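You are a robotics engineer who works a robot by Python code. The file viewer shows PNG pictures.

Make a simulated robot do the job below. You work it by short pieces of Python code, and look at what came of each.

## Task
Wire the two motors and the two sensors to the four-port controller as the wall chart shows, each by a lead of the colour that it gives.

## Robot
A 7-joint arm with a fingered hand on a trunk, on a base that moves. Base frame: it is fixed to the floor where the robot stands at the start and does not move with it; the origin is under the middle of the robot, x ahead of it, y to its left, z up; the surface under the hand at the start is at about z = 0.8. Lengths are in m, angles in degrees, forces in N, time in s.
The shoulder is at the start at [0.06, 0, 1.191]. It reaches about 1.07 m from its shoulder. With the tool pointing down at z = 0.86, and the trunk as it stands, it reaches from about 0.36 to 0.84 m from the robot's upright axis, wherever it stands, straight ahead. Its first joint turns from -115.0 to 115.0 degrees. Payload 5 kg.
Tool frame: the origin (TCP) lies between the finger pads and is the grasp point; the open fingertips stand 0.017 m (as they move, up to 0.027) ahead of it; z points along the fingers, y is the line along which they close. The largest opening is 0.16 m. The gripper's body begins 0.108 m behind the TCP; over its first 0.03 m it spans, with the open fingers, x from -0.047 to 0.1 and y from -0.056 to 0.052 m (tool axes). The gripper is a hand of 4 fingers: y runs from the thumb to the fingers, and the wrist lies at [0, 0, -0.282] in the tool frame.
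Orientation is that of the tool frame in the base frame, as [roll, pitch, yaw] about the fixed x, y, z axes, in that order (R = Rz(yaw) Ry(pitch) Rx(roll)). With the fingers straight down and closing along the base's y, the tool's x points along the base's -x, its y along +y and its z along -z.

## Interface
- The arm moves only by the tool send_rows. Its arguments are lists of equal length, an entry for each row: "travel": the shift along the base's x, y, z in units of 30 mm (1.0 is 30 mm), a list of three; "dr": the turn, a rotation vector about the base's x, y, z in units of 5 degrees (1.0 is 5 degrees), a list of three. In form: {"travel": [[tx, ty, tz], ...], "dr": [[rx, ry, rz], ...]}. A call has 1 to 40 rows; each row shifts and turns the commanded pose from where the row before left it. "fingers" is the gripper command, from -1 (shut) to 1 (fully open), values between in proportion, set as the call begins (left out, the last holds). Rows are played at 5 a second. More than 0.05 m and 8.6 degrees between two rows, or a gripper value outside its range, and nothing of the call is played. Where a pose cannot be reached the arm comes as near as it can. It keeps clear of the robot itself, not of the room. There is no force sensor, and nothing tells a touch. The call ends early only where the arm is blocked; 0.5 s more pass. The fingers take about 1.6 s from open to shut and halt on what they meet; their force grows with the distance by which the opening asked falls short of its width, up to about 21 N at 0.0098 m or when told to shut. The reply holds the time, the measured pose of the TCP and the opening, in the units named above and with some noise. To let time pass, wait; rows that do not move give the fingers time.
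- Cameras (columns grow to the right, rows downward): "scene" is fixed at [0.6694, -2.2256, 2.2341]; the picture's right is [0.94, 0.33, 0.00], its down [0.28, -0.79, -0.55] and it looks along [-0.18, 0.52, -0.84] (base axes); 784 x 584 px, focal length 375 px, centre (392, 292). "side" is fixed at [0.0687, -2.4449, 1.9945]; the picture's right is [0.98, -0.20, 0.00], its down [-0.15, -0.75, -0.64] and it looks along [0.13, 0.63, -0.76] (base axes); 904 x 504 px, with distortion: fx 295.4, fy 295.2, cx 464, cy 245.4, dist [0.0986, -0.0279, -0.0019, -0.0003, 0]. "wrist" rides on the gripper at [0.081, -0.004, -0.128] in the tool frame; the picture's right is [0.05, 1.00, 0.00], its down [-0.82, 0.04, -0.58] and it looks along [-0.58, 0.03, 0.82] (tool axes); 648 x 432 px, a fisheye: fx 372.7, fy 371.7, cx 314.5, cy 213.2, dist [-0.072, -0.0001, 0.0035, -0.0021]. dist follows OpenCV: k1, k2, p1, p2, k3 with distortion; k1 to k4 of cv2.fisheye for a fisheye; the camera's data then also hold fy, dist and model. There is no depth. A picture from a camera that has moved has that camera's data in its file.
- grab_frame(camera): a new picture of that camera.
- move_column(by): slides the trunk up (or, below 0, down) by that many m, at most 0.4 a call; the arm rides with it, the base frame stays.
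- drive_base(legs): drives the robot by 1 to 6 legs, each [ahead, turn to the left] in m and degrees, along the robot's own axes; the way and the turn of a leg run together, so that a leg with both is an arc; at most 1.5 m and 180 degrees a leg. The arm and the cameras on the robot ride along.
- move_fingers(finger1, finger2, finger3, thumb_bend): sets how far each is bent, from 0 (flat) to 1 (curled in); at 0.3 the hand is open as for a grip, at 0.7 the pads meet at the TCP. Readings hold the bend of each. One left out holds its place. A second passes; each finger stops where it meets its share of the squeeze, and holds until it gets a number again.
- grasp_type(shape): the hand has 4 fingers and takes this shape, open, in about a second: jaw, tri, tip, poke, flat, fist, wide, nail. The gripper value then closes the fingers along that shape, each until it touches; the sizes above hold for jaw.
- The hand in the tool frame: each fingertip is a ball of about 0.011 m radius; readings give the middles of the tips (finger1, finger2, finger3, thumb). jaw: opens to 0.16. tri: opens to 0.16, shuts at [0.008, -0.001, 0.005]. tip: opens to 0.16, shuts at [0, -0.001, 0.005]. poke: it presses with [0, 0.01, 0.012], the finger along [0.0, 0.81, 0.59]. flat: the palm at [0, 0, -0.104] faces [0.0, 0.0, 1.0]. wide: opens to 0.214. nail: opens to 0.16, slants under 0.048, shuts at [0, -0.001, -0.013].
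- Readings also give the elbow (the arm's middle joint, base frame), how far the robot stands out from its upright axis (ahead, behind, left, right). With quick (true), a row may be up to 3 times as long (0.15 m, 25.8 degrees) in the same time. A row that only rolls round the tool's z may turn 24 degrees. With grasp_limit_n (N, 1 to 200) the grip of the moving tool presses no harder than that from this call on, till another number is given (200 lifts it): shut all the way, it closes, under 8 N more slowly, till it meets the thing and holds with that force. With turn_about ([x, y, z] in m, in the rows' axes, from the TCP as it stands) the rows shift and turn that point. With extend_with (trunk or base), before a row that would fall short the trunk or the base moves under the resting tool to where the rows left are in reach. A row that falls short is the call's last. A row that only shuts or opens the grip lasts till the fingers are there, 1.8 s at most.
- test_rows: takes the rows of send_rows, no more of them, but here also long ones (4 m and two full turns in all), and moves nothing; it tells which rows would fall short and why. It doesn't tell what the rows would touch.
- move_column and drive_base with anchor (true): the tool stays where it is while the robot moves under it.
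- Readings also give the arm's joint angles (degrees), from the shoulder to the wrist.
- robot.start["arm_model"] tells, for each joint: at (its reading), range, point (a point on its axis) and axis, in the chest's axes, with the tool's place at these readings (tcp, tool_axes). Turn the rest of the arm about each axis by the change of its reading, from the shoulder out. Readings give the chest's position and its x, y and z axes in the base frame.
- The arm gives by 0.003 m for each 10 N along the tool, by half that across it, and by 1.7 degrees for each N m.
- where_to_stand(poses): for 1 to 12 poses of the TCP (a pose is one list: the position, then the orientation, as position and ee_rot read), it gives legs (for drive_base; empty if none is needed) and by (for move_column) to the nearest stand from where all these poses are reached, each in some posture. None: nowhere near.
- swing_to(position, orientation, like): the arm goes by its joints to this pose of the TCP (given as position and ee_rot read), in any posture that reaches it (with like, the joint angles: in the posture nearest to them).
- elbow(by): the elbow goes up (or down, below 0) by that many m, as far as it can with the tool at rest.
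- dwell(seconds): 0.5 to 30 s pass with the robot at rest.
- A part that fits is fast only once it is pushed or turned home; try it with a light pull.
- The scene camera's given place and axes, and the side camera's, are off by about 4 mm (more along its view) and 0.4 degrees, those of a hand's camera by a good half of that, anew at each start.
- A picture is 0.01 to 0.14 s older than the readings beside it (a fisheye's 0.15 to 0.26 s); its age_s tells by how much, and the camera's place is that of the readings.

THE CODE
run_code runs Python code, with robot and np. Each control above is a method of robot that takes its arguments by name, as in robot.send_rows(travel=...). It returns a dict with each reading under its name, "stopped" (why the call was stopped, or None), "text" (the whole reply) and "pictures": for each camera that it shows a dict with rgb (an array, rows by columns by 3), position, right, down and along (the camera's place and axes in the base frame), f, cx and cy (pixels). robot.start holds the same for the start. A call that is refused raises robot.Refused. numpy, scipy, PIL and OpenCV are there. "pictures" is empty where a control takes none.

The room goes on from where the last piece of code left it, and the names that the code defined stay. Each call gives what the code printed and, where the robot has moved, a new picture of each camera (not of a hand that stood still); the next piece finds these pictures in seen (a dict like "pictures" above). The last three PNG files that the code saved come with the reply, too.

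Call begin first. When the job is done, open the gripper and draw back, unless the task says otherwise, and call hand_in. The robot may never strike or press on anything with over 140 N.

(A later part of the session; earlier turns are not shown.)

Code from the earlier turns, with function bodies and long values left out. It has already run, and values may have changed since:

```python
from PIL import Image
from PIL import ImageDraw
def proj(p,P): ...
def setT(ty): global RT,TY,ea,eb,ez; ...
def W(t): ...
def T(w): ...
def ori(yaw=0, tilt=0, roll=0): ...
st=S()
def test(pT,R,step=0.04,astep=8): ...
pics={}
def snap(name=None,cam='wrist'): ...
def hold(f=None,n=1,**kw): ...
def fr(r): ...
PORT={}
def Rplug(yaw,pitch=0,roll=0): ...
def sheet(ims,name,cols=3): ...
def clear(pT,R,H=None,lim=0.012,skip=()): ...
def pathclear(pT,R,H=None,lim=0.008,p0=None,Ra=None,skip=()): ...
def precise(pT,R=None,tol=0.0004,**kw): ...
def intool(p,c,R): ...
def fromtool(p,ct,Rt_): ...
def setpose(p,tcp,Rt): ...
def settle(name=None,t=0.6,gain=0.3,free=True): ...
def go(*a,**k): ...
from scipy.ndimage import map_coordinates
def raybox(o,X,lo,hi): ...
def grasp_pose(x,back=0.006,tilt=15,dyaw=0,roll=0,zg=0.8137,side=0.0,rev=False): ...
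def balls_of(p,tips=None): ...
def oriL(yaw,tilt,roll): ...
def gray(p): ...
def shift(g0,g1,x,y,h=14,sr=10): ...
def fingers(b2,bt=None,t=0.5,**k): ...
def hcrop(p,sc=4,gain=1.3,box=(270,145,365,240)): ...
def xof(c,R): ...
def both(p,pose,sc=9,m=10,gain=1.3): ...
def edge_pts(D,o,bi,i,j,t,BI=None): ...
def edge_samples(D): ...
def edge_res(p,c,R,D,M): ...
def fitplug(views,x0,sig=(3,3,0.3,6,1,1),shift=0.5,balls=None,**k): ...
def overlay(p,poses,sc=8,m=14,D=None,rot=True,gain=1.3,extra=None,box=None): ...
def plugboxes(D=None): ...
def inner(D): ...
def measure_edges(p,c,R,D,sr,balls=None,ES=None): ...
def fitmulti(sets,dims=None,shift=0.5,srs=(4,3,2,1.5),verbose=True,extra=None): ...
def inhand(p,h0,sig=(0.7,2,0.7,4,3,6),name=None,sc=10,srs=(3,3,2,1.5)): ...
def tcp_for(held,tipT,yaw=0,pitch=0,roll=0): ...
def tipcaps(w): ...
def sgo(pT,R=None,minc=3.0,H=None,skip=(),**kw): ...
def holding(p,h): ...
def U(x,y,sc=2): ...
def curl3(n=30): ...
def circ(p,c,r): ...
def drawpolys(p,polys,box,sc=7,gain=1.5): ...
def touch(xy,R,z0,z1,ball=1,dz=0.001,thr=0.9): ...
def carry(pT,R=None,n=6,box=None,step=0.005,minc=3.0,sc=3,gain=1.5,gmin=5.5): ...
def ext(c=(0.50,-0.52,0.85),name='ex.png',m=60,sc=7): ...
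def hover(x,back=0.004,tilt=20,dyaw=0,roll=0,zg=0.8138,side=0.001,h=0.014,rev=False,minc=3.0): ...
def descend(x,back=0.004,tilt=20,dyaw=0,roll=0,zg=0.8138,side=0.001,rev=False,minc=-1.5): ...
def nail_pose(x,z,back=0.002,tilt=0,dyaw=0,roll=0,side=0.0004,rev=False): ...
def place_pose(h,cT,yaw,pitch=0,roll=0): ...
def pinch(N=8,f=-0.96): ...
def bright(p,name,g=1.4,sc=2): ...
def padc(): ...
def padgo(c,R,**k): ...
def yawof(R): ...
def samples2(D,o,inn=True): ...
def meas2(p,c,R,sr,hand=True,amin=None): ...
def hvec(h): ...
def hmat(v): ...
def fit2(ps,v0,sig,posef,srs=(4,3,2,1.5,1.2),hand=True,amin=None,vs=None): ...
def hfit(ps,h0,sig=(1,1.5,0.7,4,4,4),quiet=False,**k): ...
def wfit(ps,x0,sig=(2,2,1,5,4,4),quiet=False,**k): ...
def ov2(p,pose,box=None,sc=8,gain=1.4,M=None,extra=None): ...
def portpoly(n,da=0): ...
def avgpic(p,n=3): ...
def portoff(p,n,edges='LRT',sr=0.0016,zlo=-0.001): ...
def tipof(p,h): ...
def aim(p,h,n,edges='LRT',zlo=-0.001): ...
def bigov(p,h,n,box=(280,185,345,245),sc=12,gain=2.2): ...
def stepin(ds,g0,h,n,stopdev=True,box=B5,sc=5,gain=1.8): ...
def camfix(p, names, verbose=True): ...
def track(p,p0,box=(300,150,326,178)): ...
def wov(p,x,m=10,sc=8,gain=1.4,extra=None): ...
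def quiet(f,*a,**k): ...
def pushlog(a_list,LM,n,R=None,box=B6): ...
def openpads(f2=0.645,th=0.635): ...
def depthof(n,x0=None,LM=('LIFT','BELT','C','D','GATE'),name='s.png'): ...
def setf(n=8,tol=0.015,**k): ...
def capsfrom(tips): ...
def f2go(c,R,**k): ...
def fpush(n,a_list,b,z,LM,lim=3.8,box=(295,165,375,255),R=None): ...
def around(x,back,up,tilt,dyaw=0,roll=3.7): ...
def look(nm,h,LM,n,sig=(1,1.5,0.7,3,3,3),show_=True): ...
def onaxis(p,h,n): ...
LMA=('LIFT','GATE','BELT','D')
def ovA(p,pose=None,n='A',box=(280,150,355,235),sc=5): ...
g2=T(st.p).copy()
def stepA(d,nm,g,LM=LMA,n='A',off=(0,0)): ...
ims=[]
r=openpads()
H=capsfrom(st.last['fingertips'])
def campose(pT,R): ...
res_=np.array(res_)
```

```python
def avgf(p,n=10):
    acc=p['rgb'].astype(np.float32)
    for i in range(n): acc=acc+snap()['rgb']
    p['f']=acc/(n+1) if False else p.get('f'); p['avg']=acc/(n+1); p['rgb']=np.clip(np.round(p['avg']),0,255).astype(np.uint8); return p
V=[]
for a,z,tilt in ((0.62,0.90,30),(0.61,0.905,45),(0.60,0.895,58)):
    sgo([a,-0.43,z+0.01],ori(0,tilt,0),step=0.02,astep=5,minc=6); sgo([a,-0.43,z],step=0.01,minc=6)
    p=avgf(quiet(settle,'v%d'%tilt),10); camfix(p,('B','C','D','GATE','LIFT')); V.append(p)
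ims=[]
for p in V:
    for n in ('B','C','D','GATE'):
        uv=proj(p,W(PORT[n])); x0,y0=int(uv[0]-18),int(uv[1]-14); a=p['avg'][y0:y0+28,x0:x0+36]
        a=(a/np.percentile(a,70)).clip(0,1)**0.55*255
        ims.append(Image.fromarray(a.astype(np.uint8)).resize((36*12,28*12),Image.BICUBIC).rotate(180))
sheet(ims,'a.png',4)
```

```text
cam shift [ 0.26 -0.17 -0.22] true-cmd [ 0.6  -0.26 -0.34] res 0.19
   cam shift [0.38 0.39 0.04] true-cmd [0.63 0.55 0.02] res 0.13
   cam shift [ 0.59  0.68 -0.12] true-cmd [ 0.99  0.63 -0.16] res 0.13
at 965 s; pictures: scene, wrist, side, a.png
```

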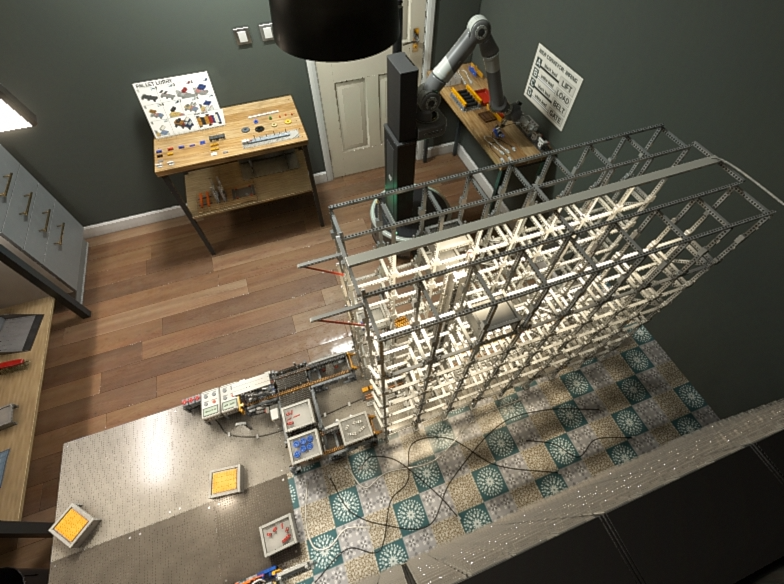

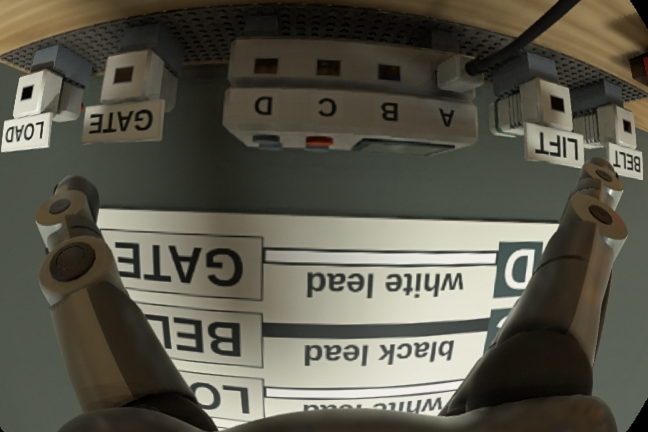

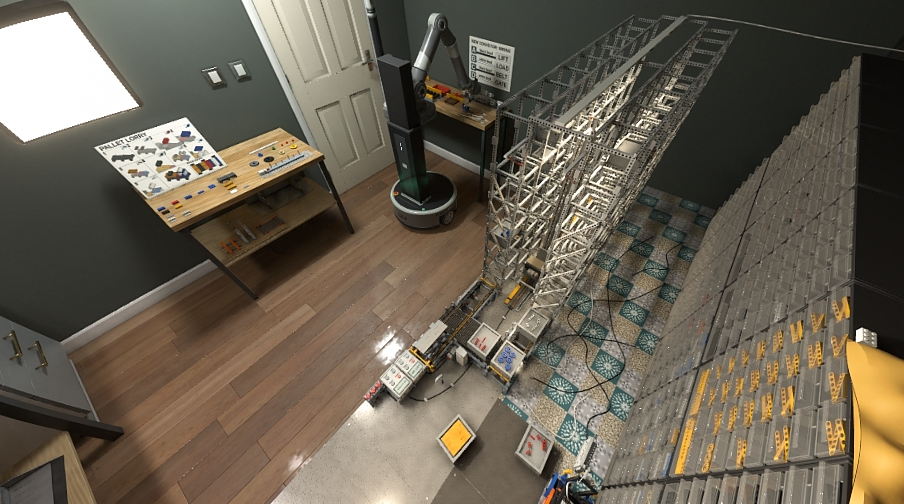

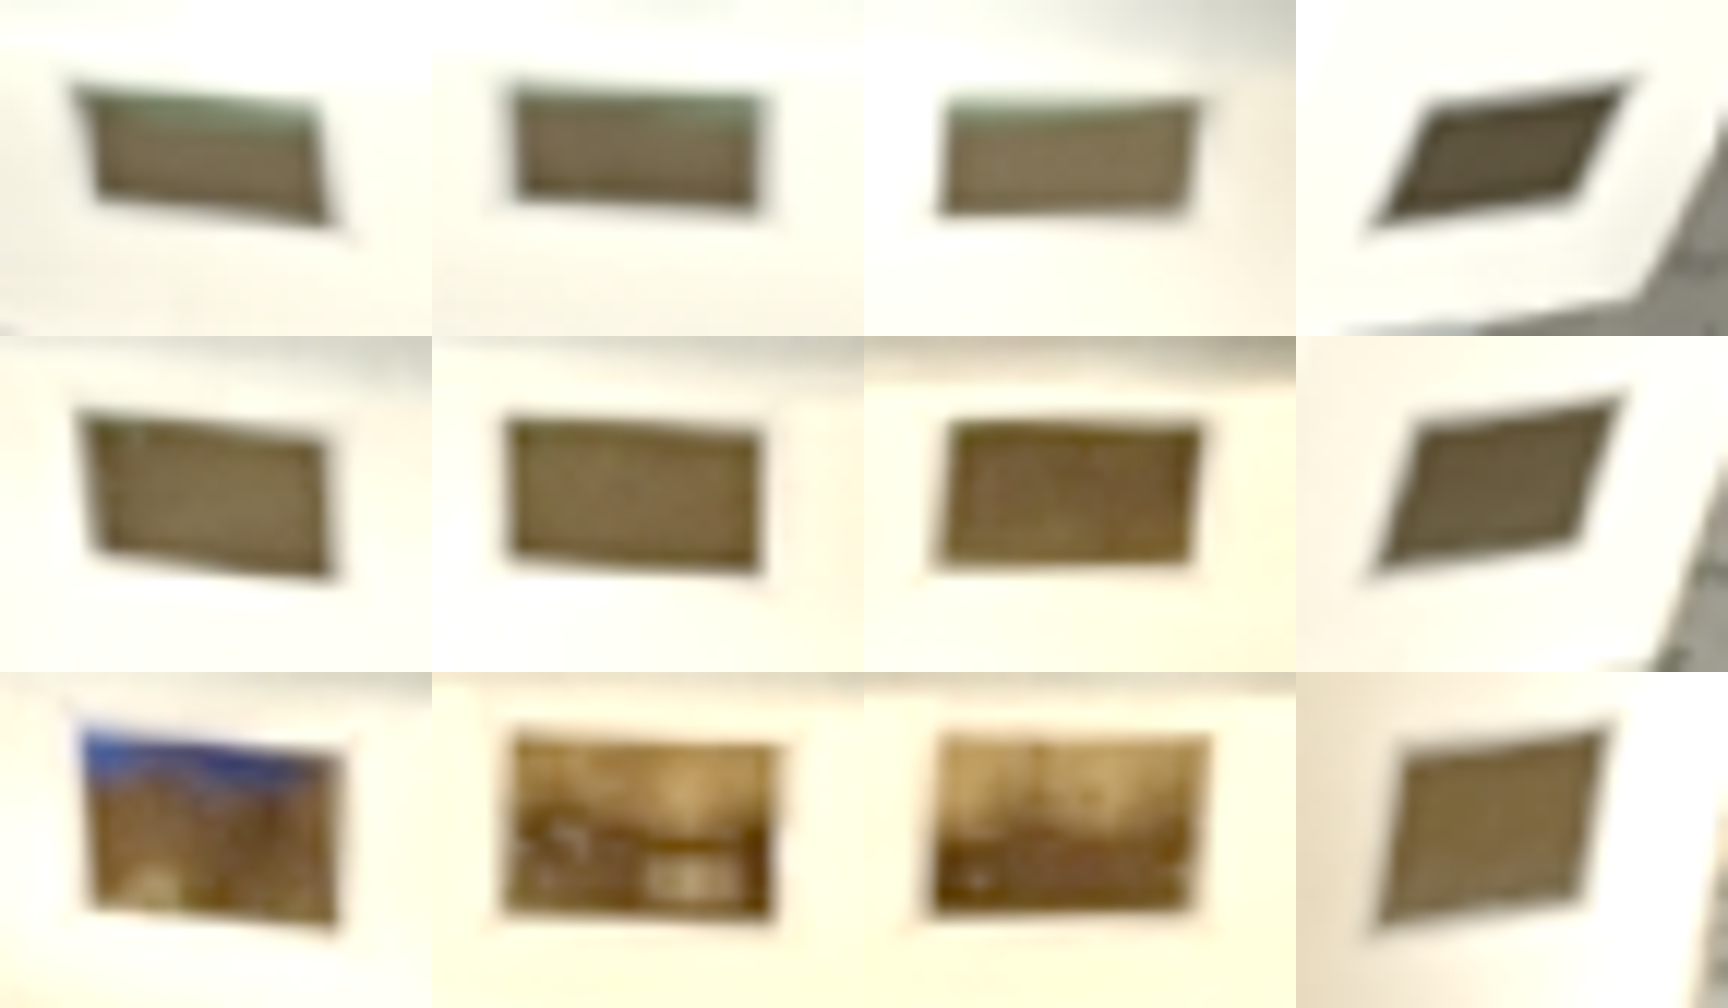

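```python
V2=[]
for a,z,tilt in ((0.53,0.885,58),(0.57,0.887,58),(0.60,0.895,58),(0.61,0.90,53),(0.615,0.90,48)):
    sgo([a,-0.44,z],ori(0,tilt,0),step=0.02,astep=5,minc=6)
    p=avgf(quiet(settle,'w%d'%len(V2)),7); camfix(p,('B','C','D','GATE','LIFT'),False); V2.append(p)
def portrect(p,n,hw=0.0065,hh=0.0052,sc=28):
    bs=np.linspace(hw,-hw,int(2*hw*1000*sc)); zs=np.linspace(hh,-hh,int(2*hh*1000*sc))
    P=PORT[n]+np.stack([np.zeros((len(zs),len(bs))),bs[None]+0*zs[:,None],zs[:,None]+0*bs[None]],-1)
    uv=proj(p,P@RT.T); a=np.stack([map_coordinates(p['avg'][...,k],[uv[...,1],uv[...,0]],order=3) for k in range(3)],-1)
    m=a[int(len(zs)*0.25):int(len(zs)*0.75),int(len(bs)*0.22):int(len(bs)*0.78)]
    return Image.fromarray(((a/(np.percentile(m,95)*1.35)).clip(0,1)*255).astype(np.uint8))
ims=[]
for n in ('B','C','D','GATE'):
    for p in V2:
        d=T(p['position'])-PORT[n]; im=portrect(p,n); ImageDraw.Draw(im).text((4,2),'%s el %.1f az %.1f'%(n,np.degrees(np.arctan2(d[2],-d[0])),np.degrees(np.arctan2(d[1],-d[0]))),fill=(255,0,0),font_size=20); ims.append(im)
sheet(ims,'a.png',5)
```

```text
at 973 s; pictures: scene, wrist, side, a.png
```

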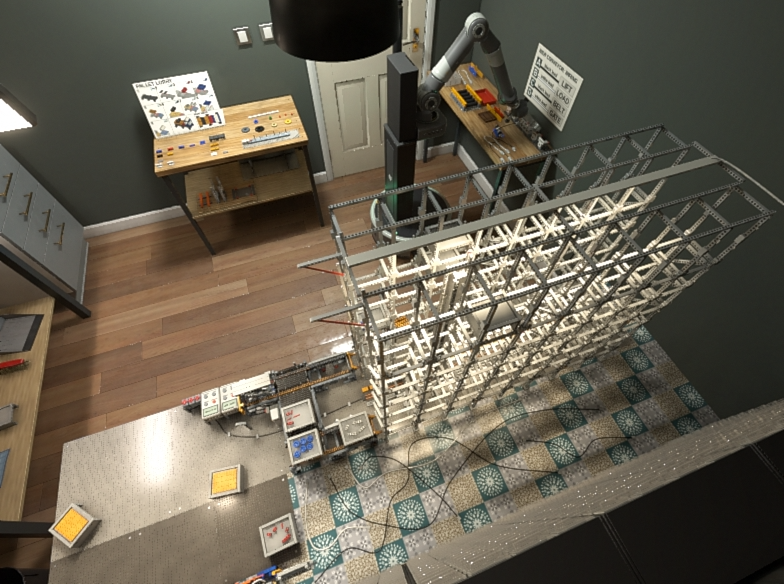

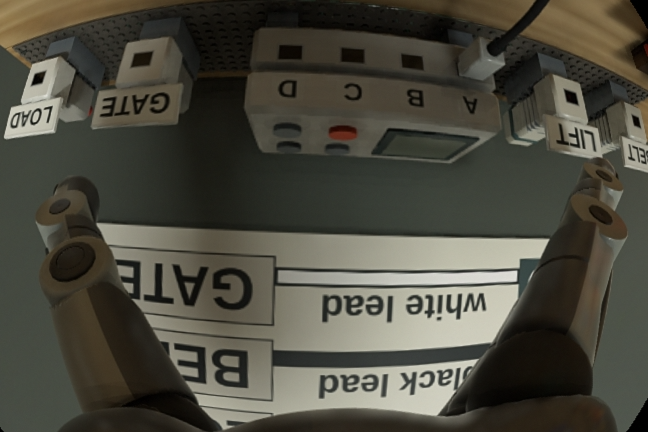

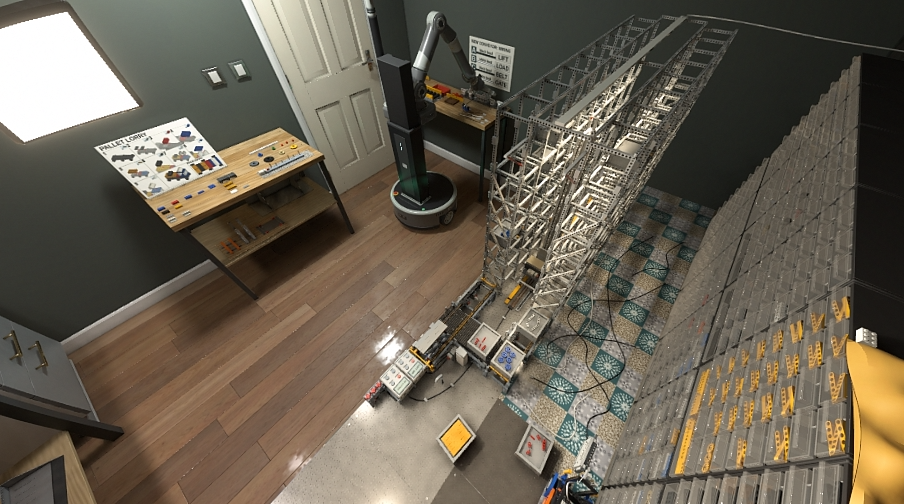

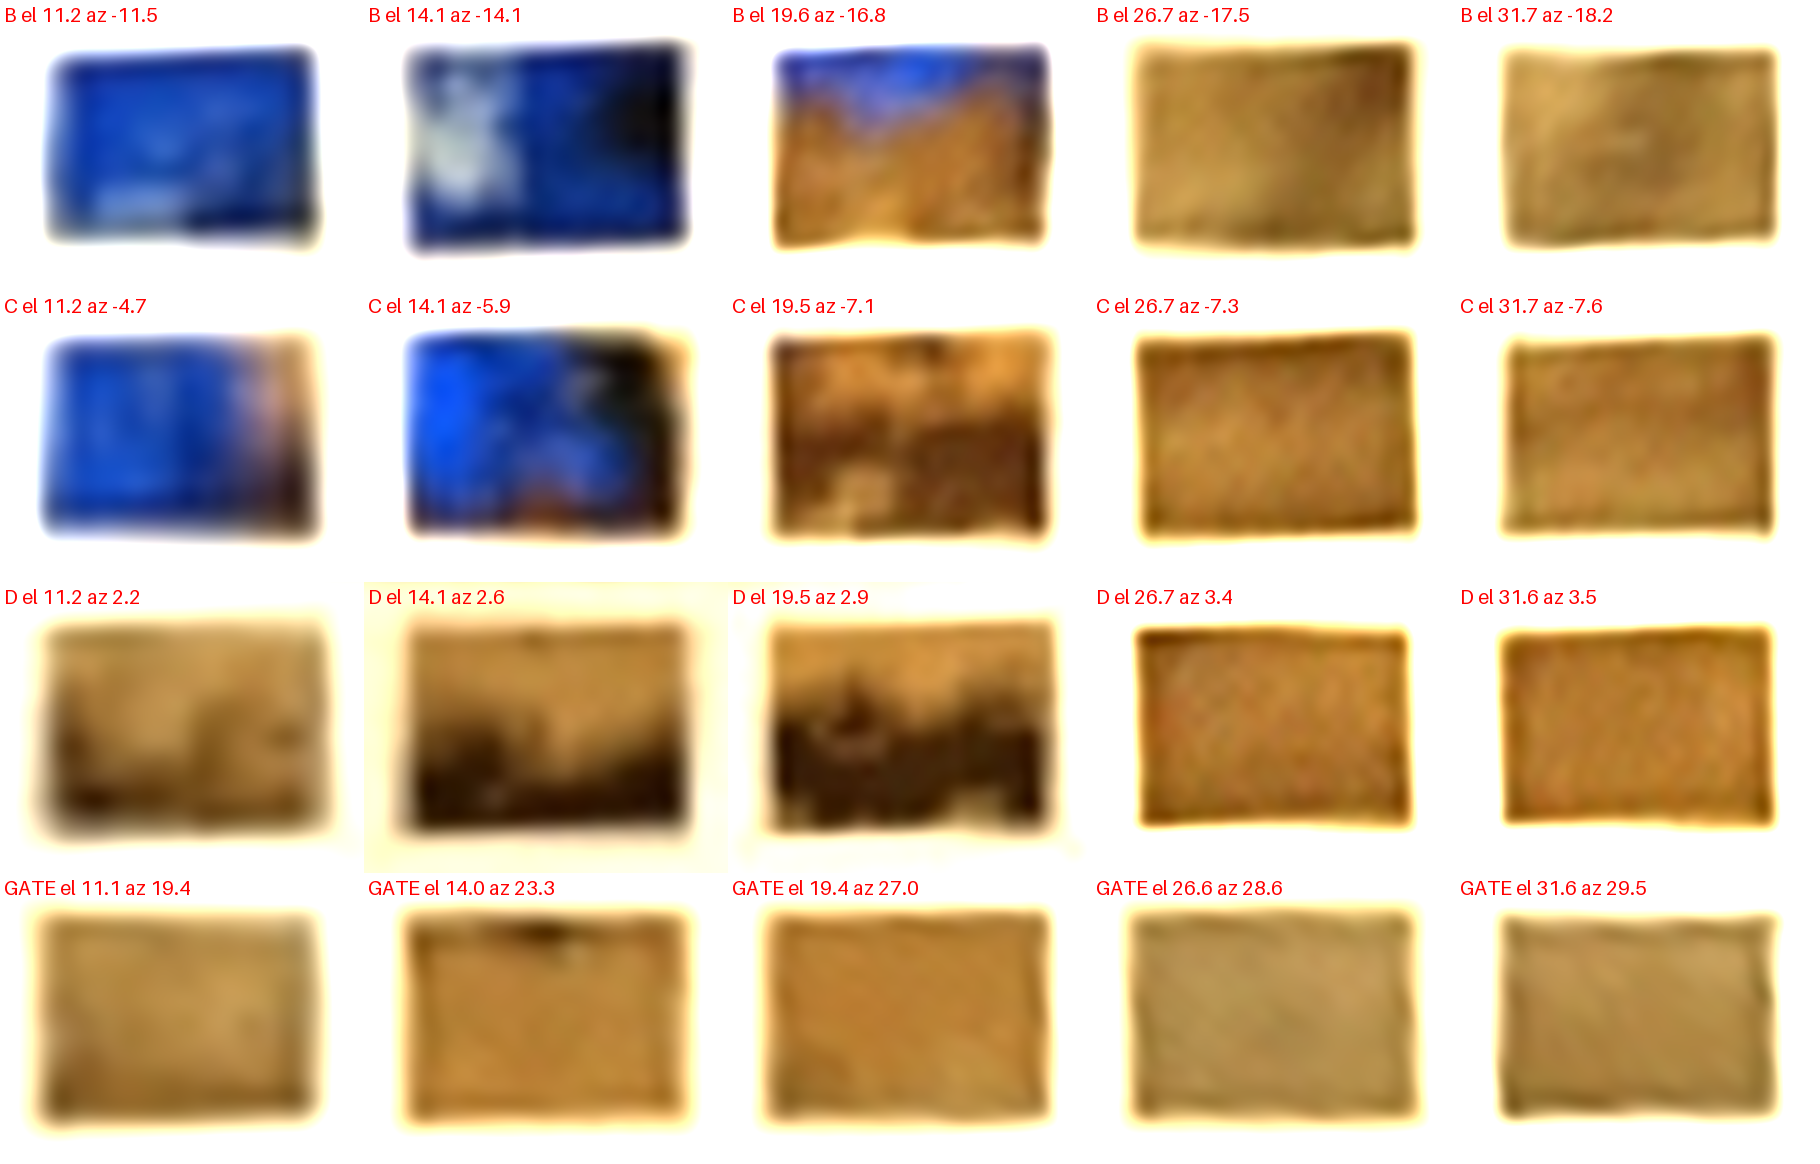

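```python
sgo([0.56,-0.40,0.93],ori(0,20,0),step=0.02,astep=6,minc=6)
setf(3,finger2=0.645,thumb_bend=0.635)
r=hold(None,1,grasp_limit_n=200)
curl3()
xA=depthof('A')
```

```text
3 w 0.1596 bend [0.0, 0.46, 0.0, 0.64] tips [[0.0294, 0.1285, -0.0187], [-0.0005, 0.0525, 0.017], [-0.0297, 0.1279, -0.0178], [-0.0002, -0.0414, 0.0103]] None
w 0.1435 bend [0.0, 0.64, 1.0, 0.63] tips [[0.0294, 0.1285, -0.0187], [0.0007, 0.0233, 0.007], [-0.0301, -0.0251, -0.0529], [0.0004, -0.0269, 0.0045]] None
   cam shift [-1.2   0.19  0.12] true-cmd [-1.46  0.21  0.21] res 0.14
   cam shift [-0.48 -0.39  0.52] true-cmd [-0.39 -0.2   0.58] res 0.2
A [ 591.7  -368.88  837.2    -3.22   -2.22   -5.57] depth 4.37
at 996 s; pictures: scene, wrist, side, s.png
```

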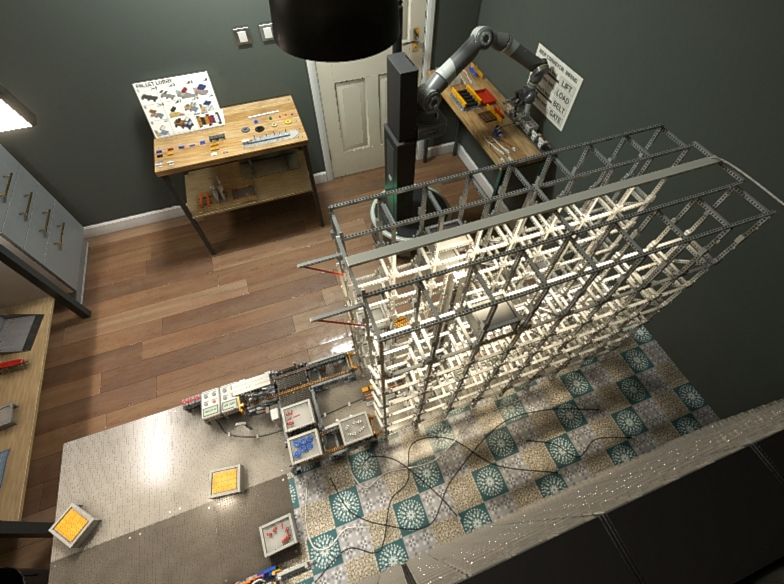

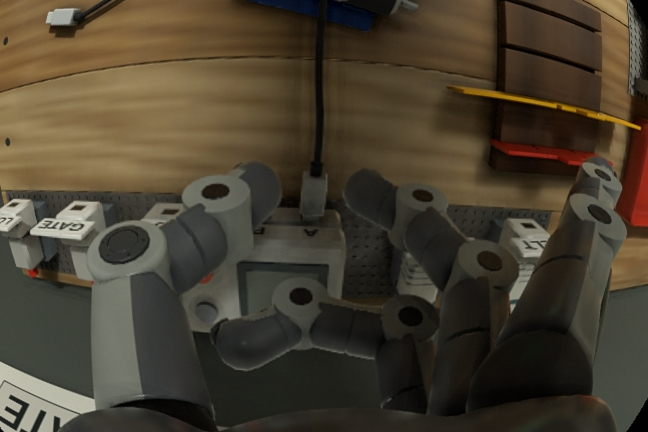

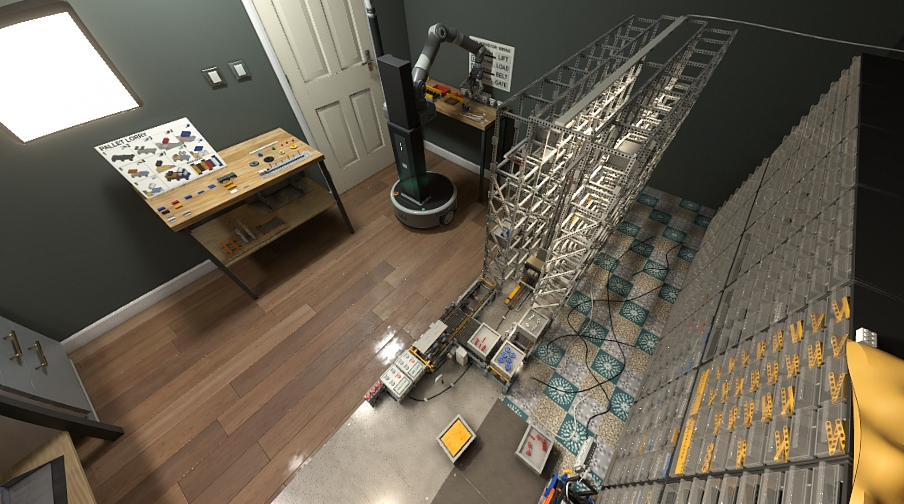

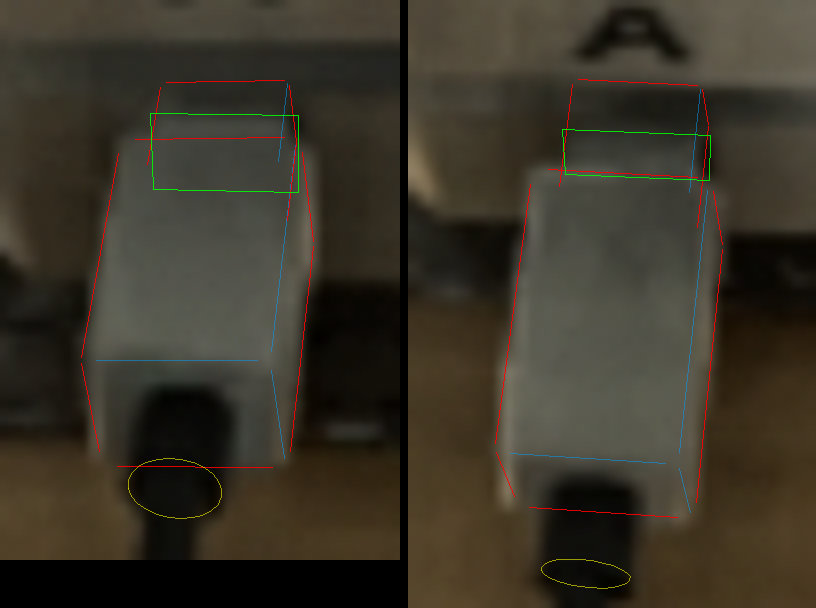

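```python
xs=np.array([xA[0],PORT['A'][1]*1000,PORT['A'][2]*1000,0,0,0])
c,Rh=around(xs,0.006,-0.0005,18,roll=3.7)
padgo(c+[-0.004,0,0.02],Rh,step=0.012,astep=4,minc=2); padgo(c,Rh,step=0.005,minc=2)
p0=avgpic(quiet(settle,'q0'),2); camfix(p0,LMA)
e=c-T(p0['tcp']+p0['Rt']@np.array([0,0,0.005])); print('err',e*1000)
go(T(st.p)+e+[0,-0.001,0],step=0.002); p0=avgpic(quiet(settle,'q1',gain=0),2); camfix(p0,LMA)
r=robot.move_fingers(finger2=0.78,thumb_bend=0.78); st.last=r; fr(r)
p=avgpic(quiet(settle,'q2',gain=0,t=1.0),2); camfix(p,LMA); fr(st.last)
poseA=(W(np.r_[591.7,PORT['A'][1:]*1000]/1000),Rplug(0))
def ovA(p,pose=None,n='A',box=(280,150,355,235),sc=5):
    x0,y0,x1,y1=box; g=200/np.percentile(p['rgb'][y0:y1,x0:x1],97)
    return ov2(p,pose or poseA,box=box,sc=sc,gain=g,extra=[portpoly(n)])
sheet([ovA(p0),ovA(p)],'a.png',2)
```

```text
clear {'th/ctrl': 7.7}
   cam shift [-1.02  0.3   0.27] true-cmd [-1.07  0.37  0.43] res 0.21
err [ 1.17459913 -0.47972667 -0.66235987]
   cam shift [-0.8  -0.12  0.78] true-cmd [-0.8   0.01  0.94] res 0.34
w 0.1306 bend [0.0, 0.67, 1.0, 0.68] tips [[0.0294, 0.1285, -0.0187], [0.0002, 0.0168, 0.0049], [-0.0301, -0.0251, -0.0529], [-0.0002, -0.0129, 0.0021]] None
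   cam shift [-0.81 -0.63  0.74] true-cmd [-0.86 -0.46  0.69] res 0.18
w 0.1306 bend [0.0, 0.67, 1.0, 0.68] tips [[0.0294, 0.1285, -0.0187], [-0.0008, 0.0173, 0.0043], [-0.0301, -0.0251, -0.0529], [-0.0002, -0.0129, 0.0021]] None
at 1004 s; pictures: scene, wrist, side, a.png
```

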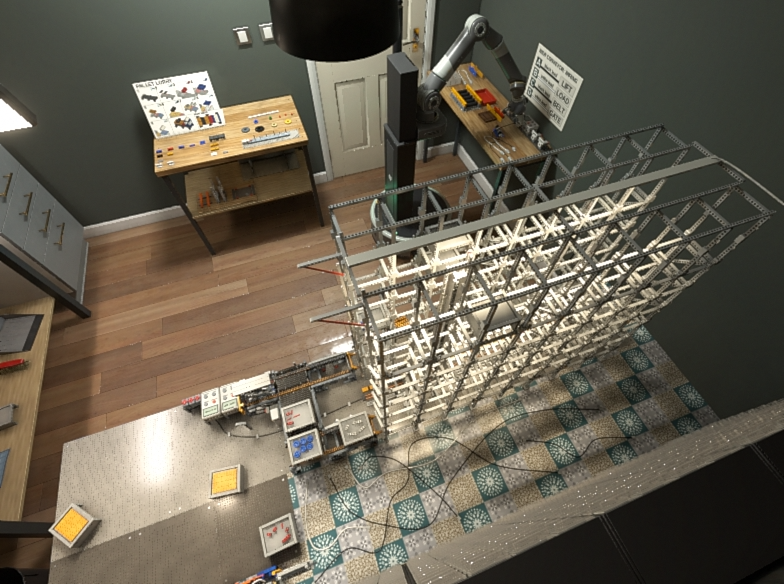

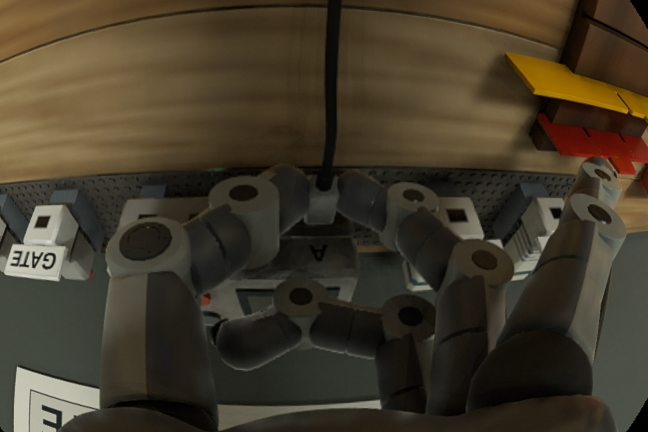

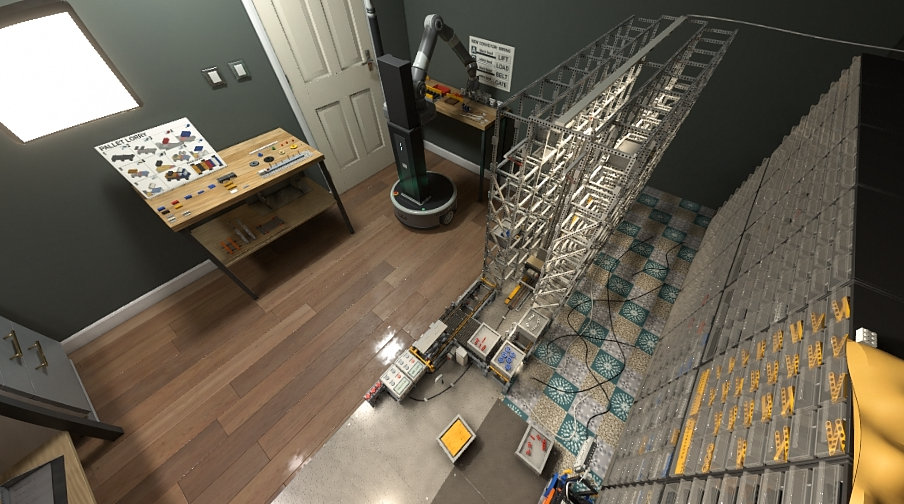

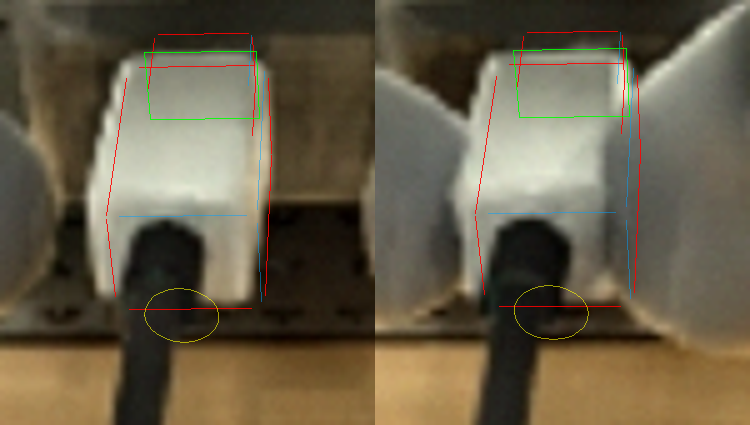

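```python
g3=T(st.p).copy(); ims=[]
r=robot.move_fingers(finger2=0.78); st.last=r; fr(r)
p=stepA(0,'s0',g3,off=(0,0)); ims.append(ovA(p))
r=robot.move_fingers(finger2=0.78); st.last=r; fr(r)
p=stepA(0,'s1',g3,off=(0,0)); ims.append(ovA(p))
p=stepA(0,'s2',g3,off=(-0.5,-1.0)); ims.append(ovA(p))
sheet(ims,'a.png',5)
```

```text
w 0.1306 bend [0.0, 0.67, 1.0, 0.68] tips [[0.0294, 0.1285, -0.0187], [-0.0008, 0.0177, 0.0057], [-0.0301, -0.0251, -0.0529], [-0.0002, -0.0129, 0.0021]] None
s0 true [-0.88 -0.53  0.69] true-cmd [-0.88 -0.53  0.69] dev [-0.1  0.2 -0.1] [0.0177, 0.0057] [-0.0129, 0.0021]
w 0.1305 bend [0.0, 0.67, 1.0, 0.68] tips [[0.0294, 0.1285, -0.0187], [-0.0008, 0.0177, 0.0057], [-0.0301, -0.0251, -0.0529], [-0.0002, -0.0129, 0.0021]] None
s1 true [-0.91 -0.54  0.71] true-cmd [-0.91 -0.54  0.71] dev [-0.2  0.2 -0.1] [0.0177, 0.0057] [-0.0129, 0.0021]
s2 true [-0.92 -0.77 -0.08] true-cmd [-0.92 -0.27  0.92] dev [-0.9  0.9 -0.2] [0.0177, 0.0057] [-0.0129, 0.0021]
at 1008 s; pictures: scene, wrist, side, a.png
```

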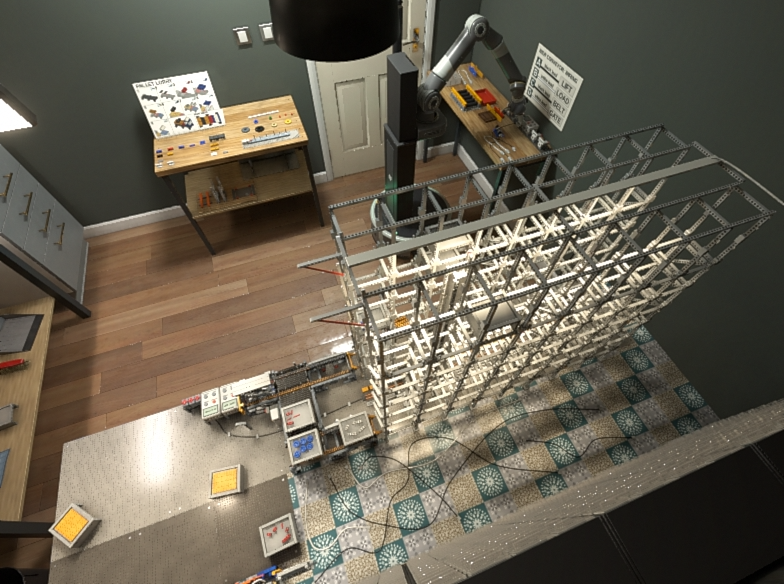

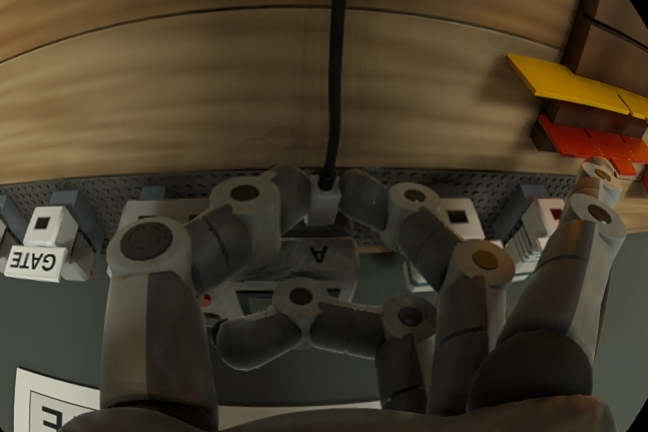

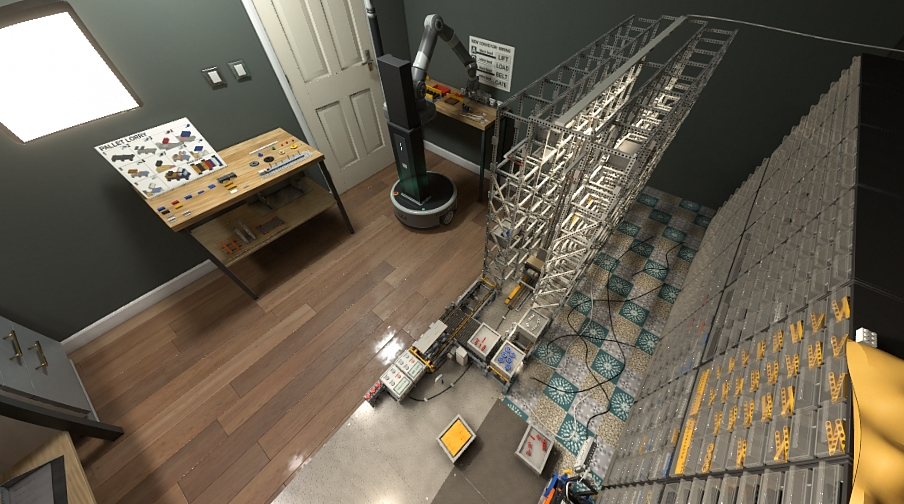

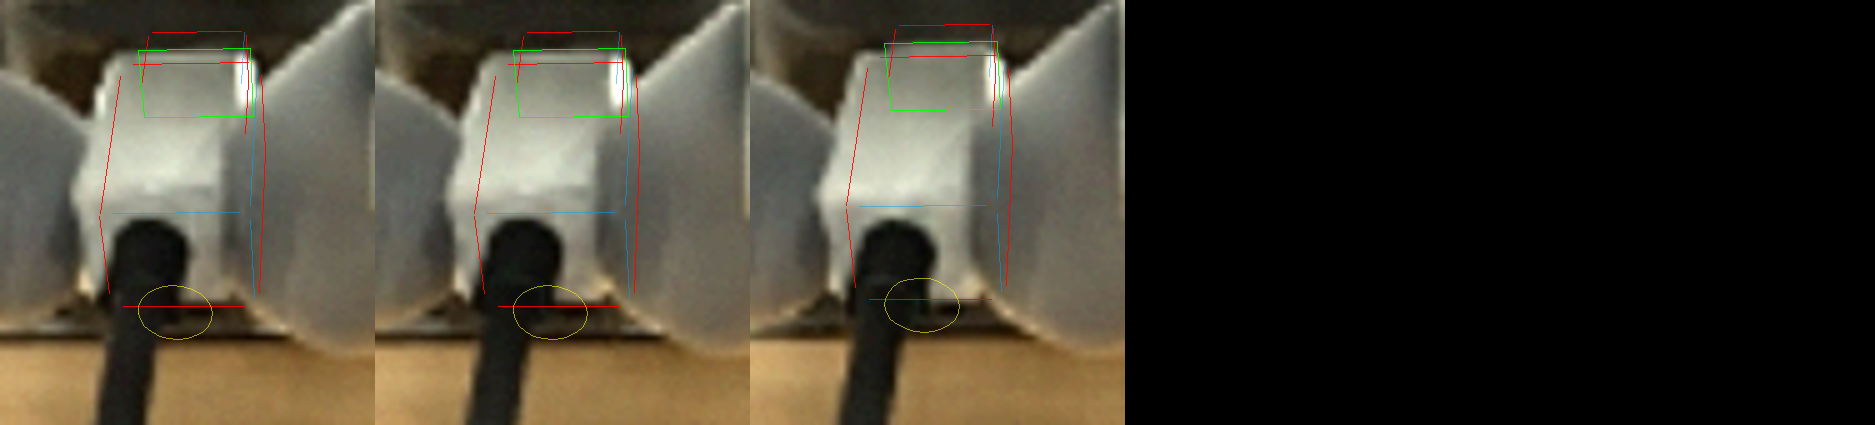

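```python
print(st.last['joint angles'], st.last['elbow'] if 'elbow' in st.last else st.last.keys())
ims=[]
for d,ob,oz in ((0,-1.8,-1.3),(0,-2.8,-1.4),(1.5,-2.8,-1.4),(2.5,-2.8,-1.4),(3.3,-2.8,-1.4)):
    p=stepA(d,'s%g_%g'%(d,ob),g3,off=(ob,oz)); ims.append(ovA(p))
sheet(ims,'a.png',5)
```

```text
[-8.5, 36.1, -22.3, 107.3, -128.4, -31.8, 55.1] [0.3624, -0.076, 1.3843]
s0_-1.8 true [-1.05 -1.95 -0.15] true-cmd [-1.05 -0.15  1.15] dev [-0.8  0.4  0.5] [0.0192, 0.0047] [-0.0117, 0.0022]
s0_-2.8 true [-1.1  -2.71 -0.36] true-cmd [-1.1   0.09  1.04] dev [-0.8  0.8  0.6] [0.0192, 0.0047] [-0.0117, 0.0022]
s1.5_-2.8 true [-0.46 -3.03 -1.28] true-cmd [-1.96 -0.23  0.12] dev [-1.6  0.2  0.8] [0.0192, 0.0047] [-0.0125, 0.001]
s2.5_-2.8 true [ 0.05 -3.11 -1.41] true-cmd [-2.45 -0.31 -0.01] dev [-2.4 -0.1  0.8] [0.0192, 0.0047] [-0.0125, 0.001]
s3.3_-2.8 true [ 0.34 -2.54 -1.59] true-cmd [-2.96  0.26 -0.19] dev [-3.1  0.6 -0. ] [0.0192, 0.0047] [-0.0125, 0.001]
at 1013 s; pictures: scene, wrist, side, a.png
```

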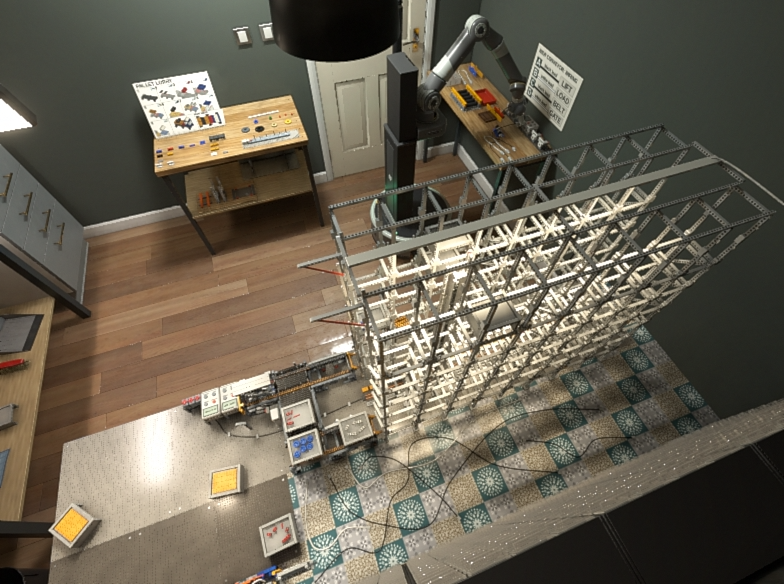

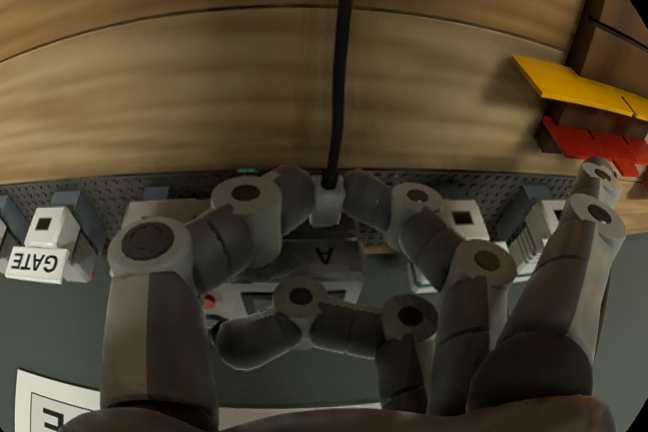

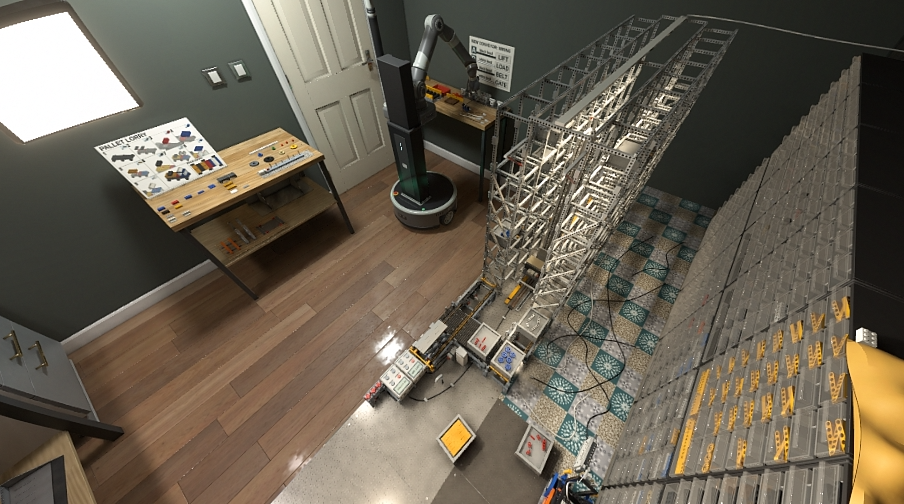

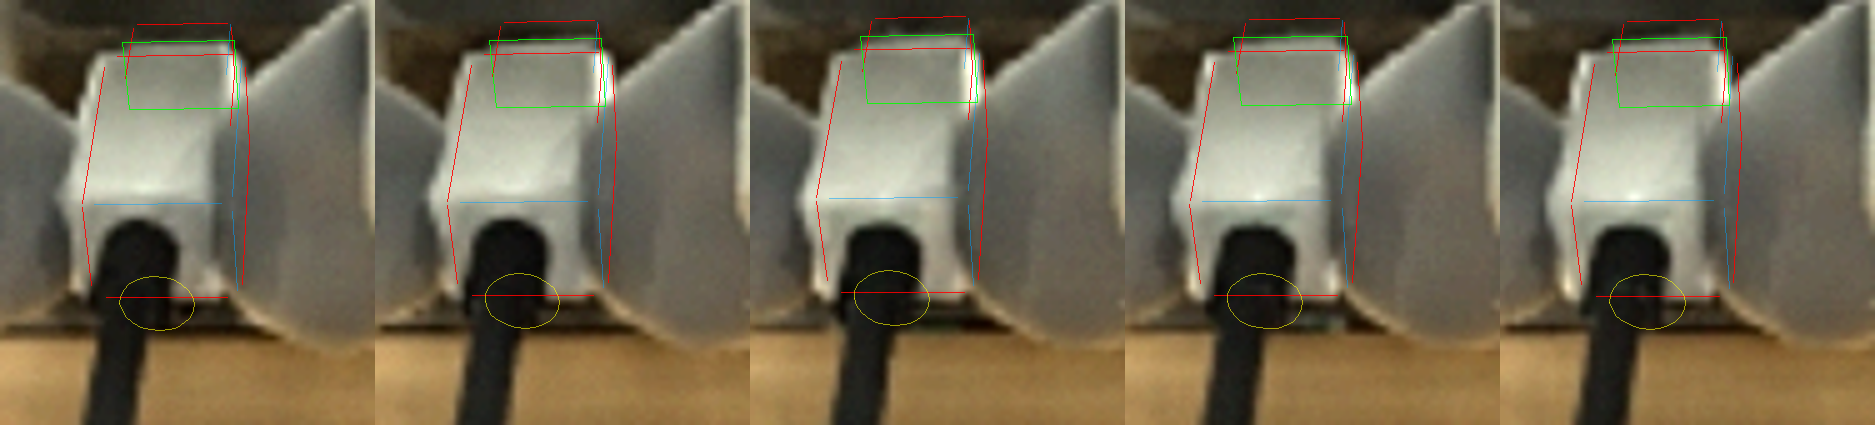

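```python
ims=[]
for d,ob,oz in ((3.5,-4.2,-1.4),(3.5,-5.4,-1.4),(3.7,-4.4,0.0),(3.9,-4.4,-2.6),(4.6,-4.4,-1.3)):
    p=stepA(d,'s%g_%g_%g'%(d,ob,oz),g3,off=(ob,oz)); ims.append(ovA(p))
sheet(ims,'a.png',5)
```

```text
s3.5_-4.2_-1.4 true [ 0.31 -3.33 -1.25] true-cmd [-3.19  0.87  0.15] dev [-3.2  1.6  0.7] [0.0192, 0.0047] [-0.011, 0.0012]
s3.5_-5.4_-1.4 true [ 0.21 -4.74 -1.4 ] true-cmd [-3.29  0.66 -0.  ] dev [-3.3  0.8  0.4] [0.0204, 0.0059] [-0.011, 0.0012]
s3.7_-4.4_0 true [ 0.81 -3.89 -0.72] true-cmd [-2.89  0.51 -0.72] dev [-2.6  0.9 -1.1] [0.0204, 0.0059] [-0.011, 0.0012]
s3.9_-4.4_-2.6 true [ 0.75 -4.14 -1.9 ] true-cmd [-3.15  0.26  0.7 ] dev [-3.2  0.4  1.4] [0.0204, 0.0059] [-0.011, 0.0012]
s4.6_-4.4_-1.3 true [ 0.97 -3.97 -1.19] true-cmd [-3.63  0.43  0.11] dev [-3.8  0.3  0.5] [0.0204, 0.0059] [-0.011, 0.0012]
at 1019 s; pictures: scene, wrist, side, a.png
```

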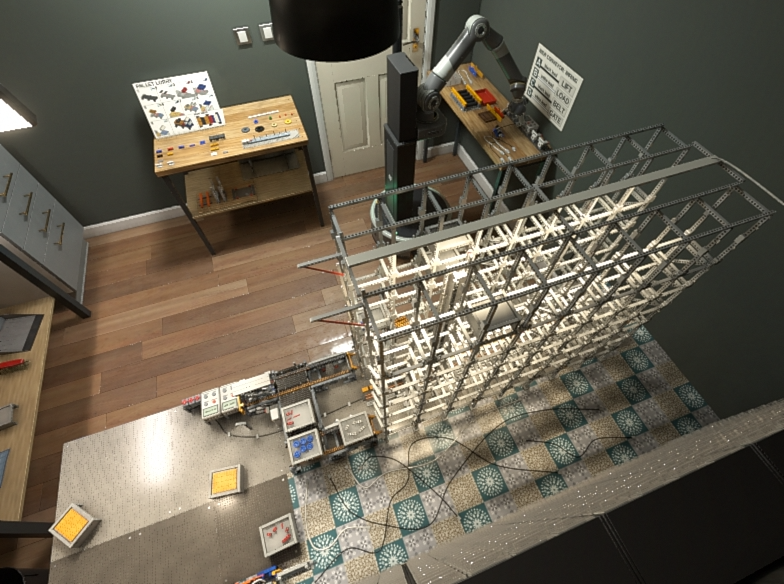

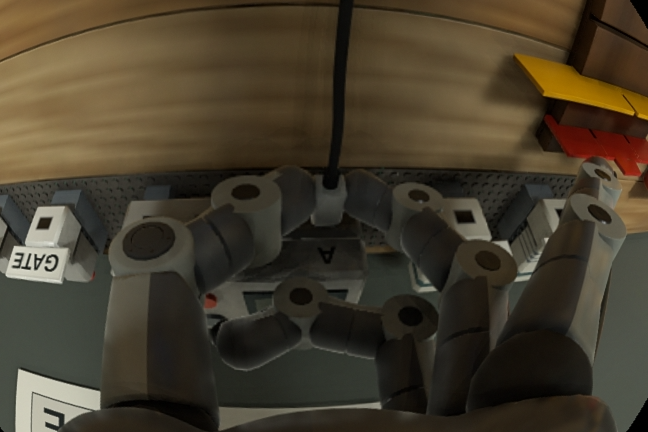

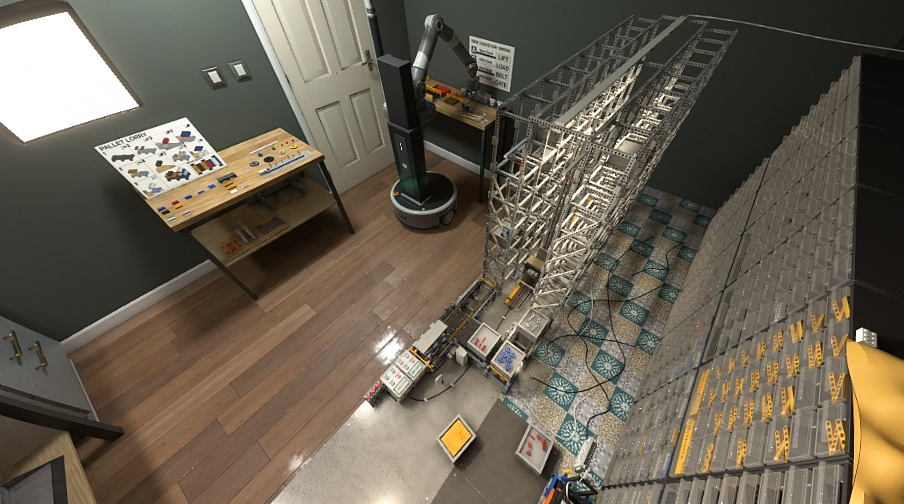

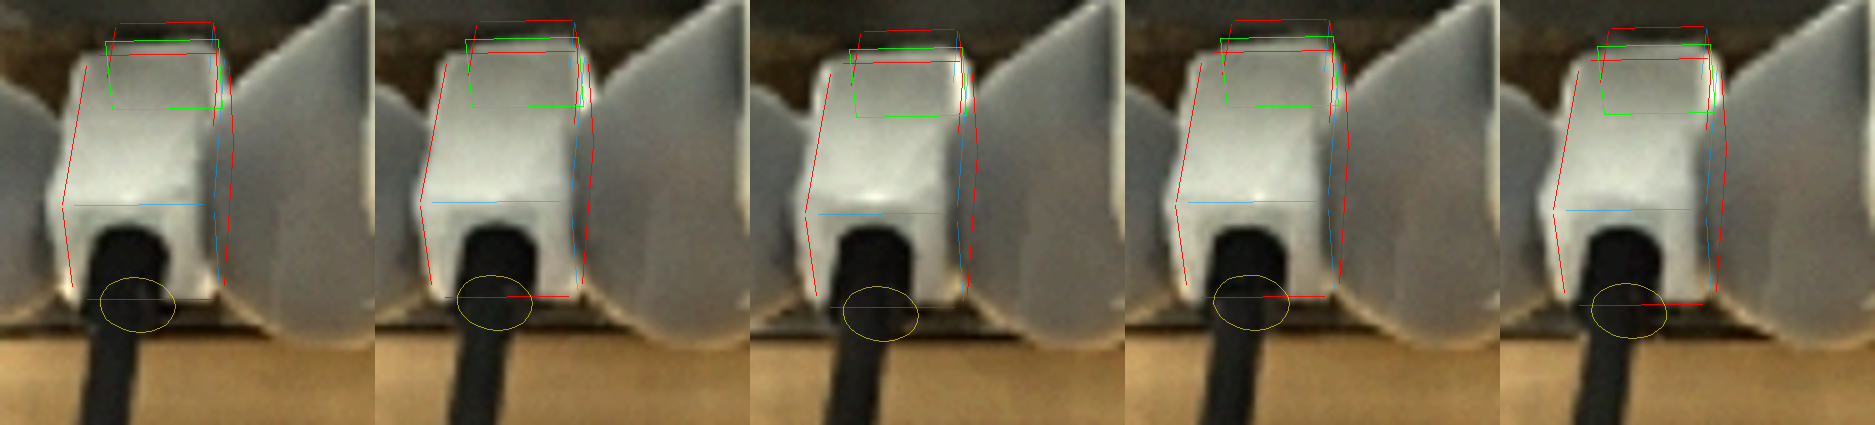

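```python
ims=[]
for d in (5.4,6.2,7.0,7.8):
    p=stepA(d,'s%g'%d,g3,off=(-4.8,-1.3)); ims.append(ovA(p))
    if T(p['tcp']-st.p)[0]>-0.0028: break
sheet(ims,'a.png',5)
```

```text
s5.4 true [ 1.73 -4.65 -1.57] true-cmd [-3.67  0.15 -0.27] dev [-3.8 -0.3 -0.3] [0.0204, 0.0059] [-0.011, 0.0012]
s6.2 true [ 4.72 -3.29 -2.72] true-cmd [-1.48  1.51 -1.42] dev [-3.   1.   0.2] [0.0204, 0.0059] [-0.0097, 0.0013]
at 1021 s; pictures: scene, wrist, side, a.png
```

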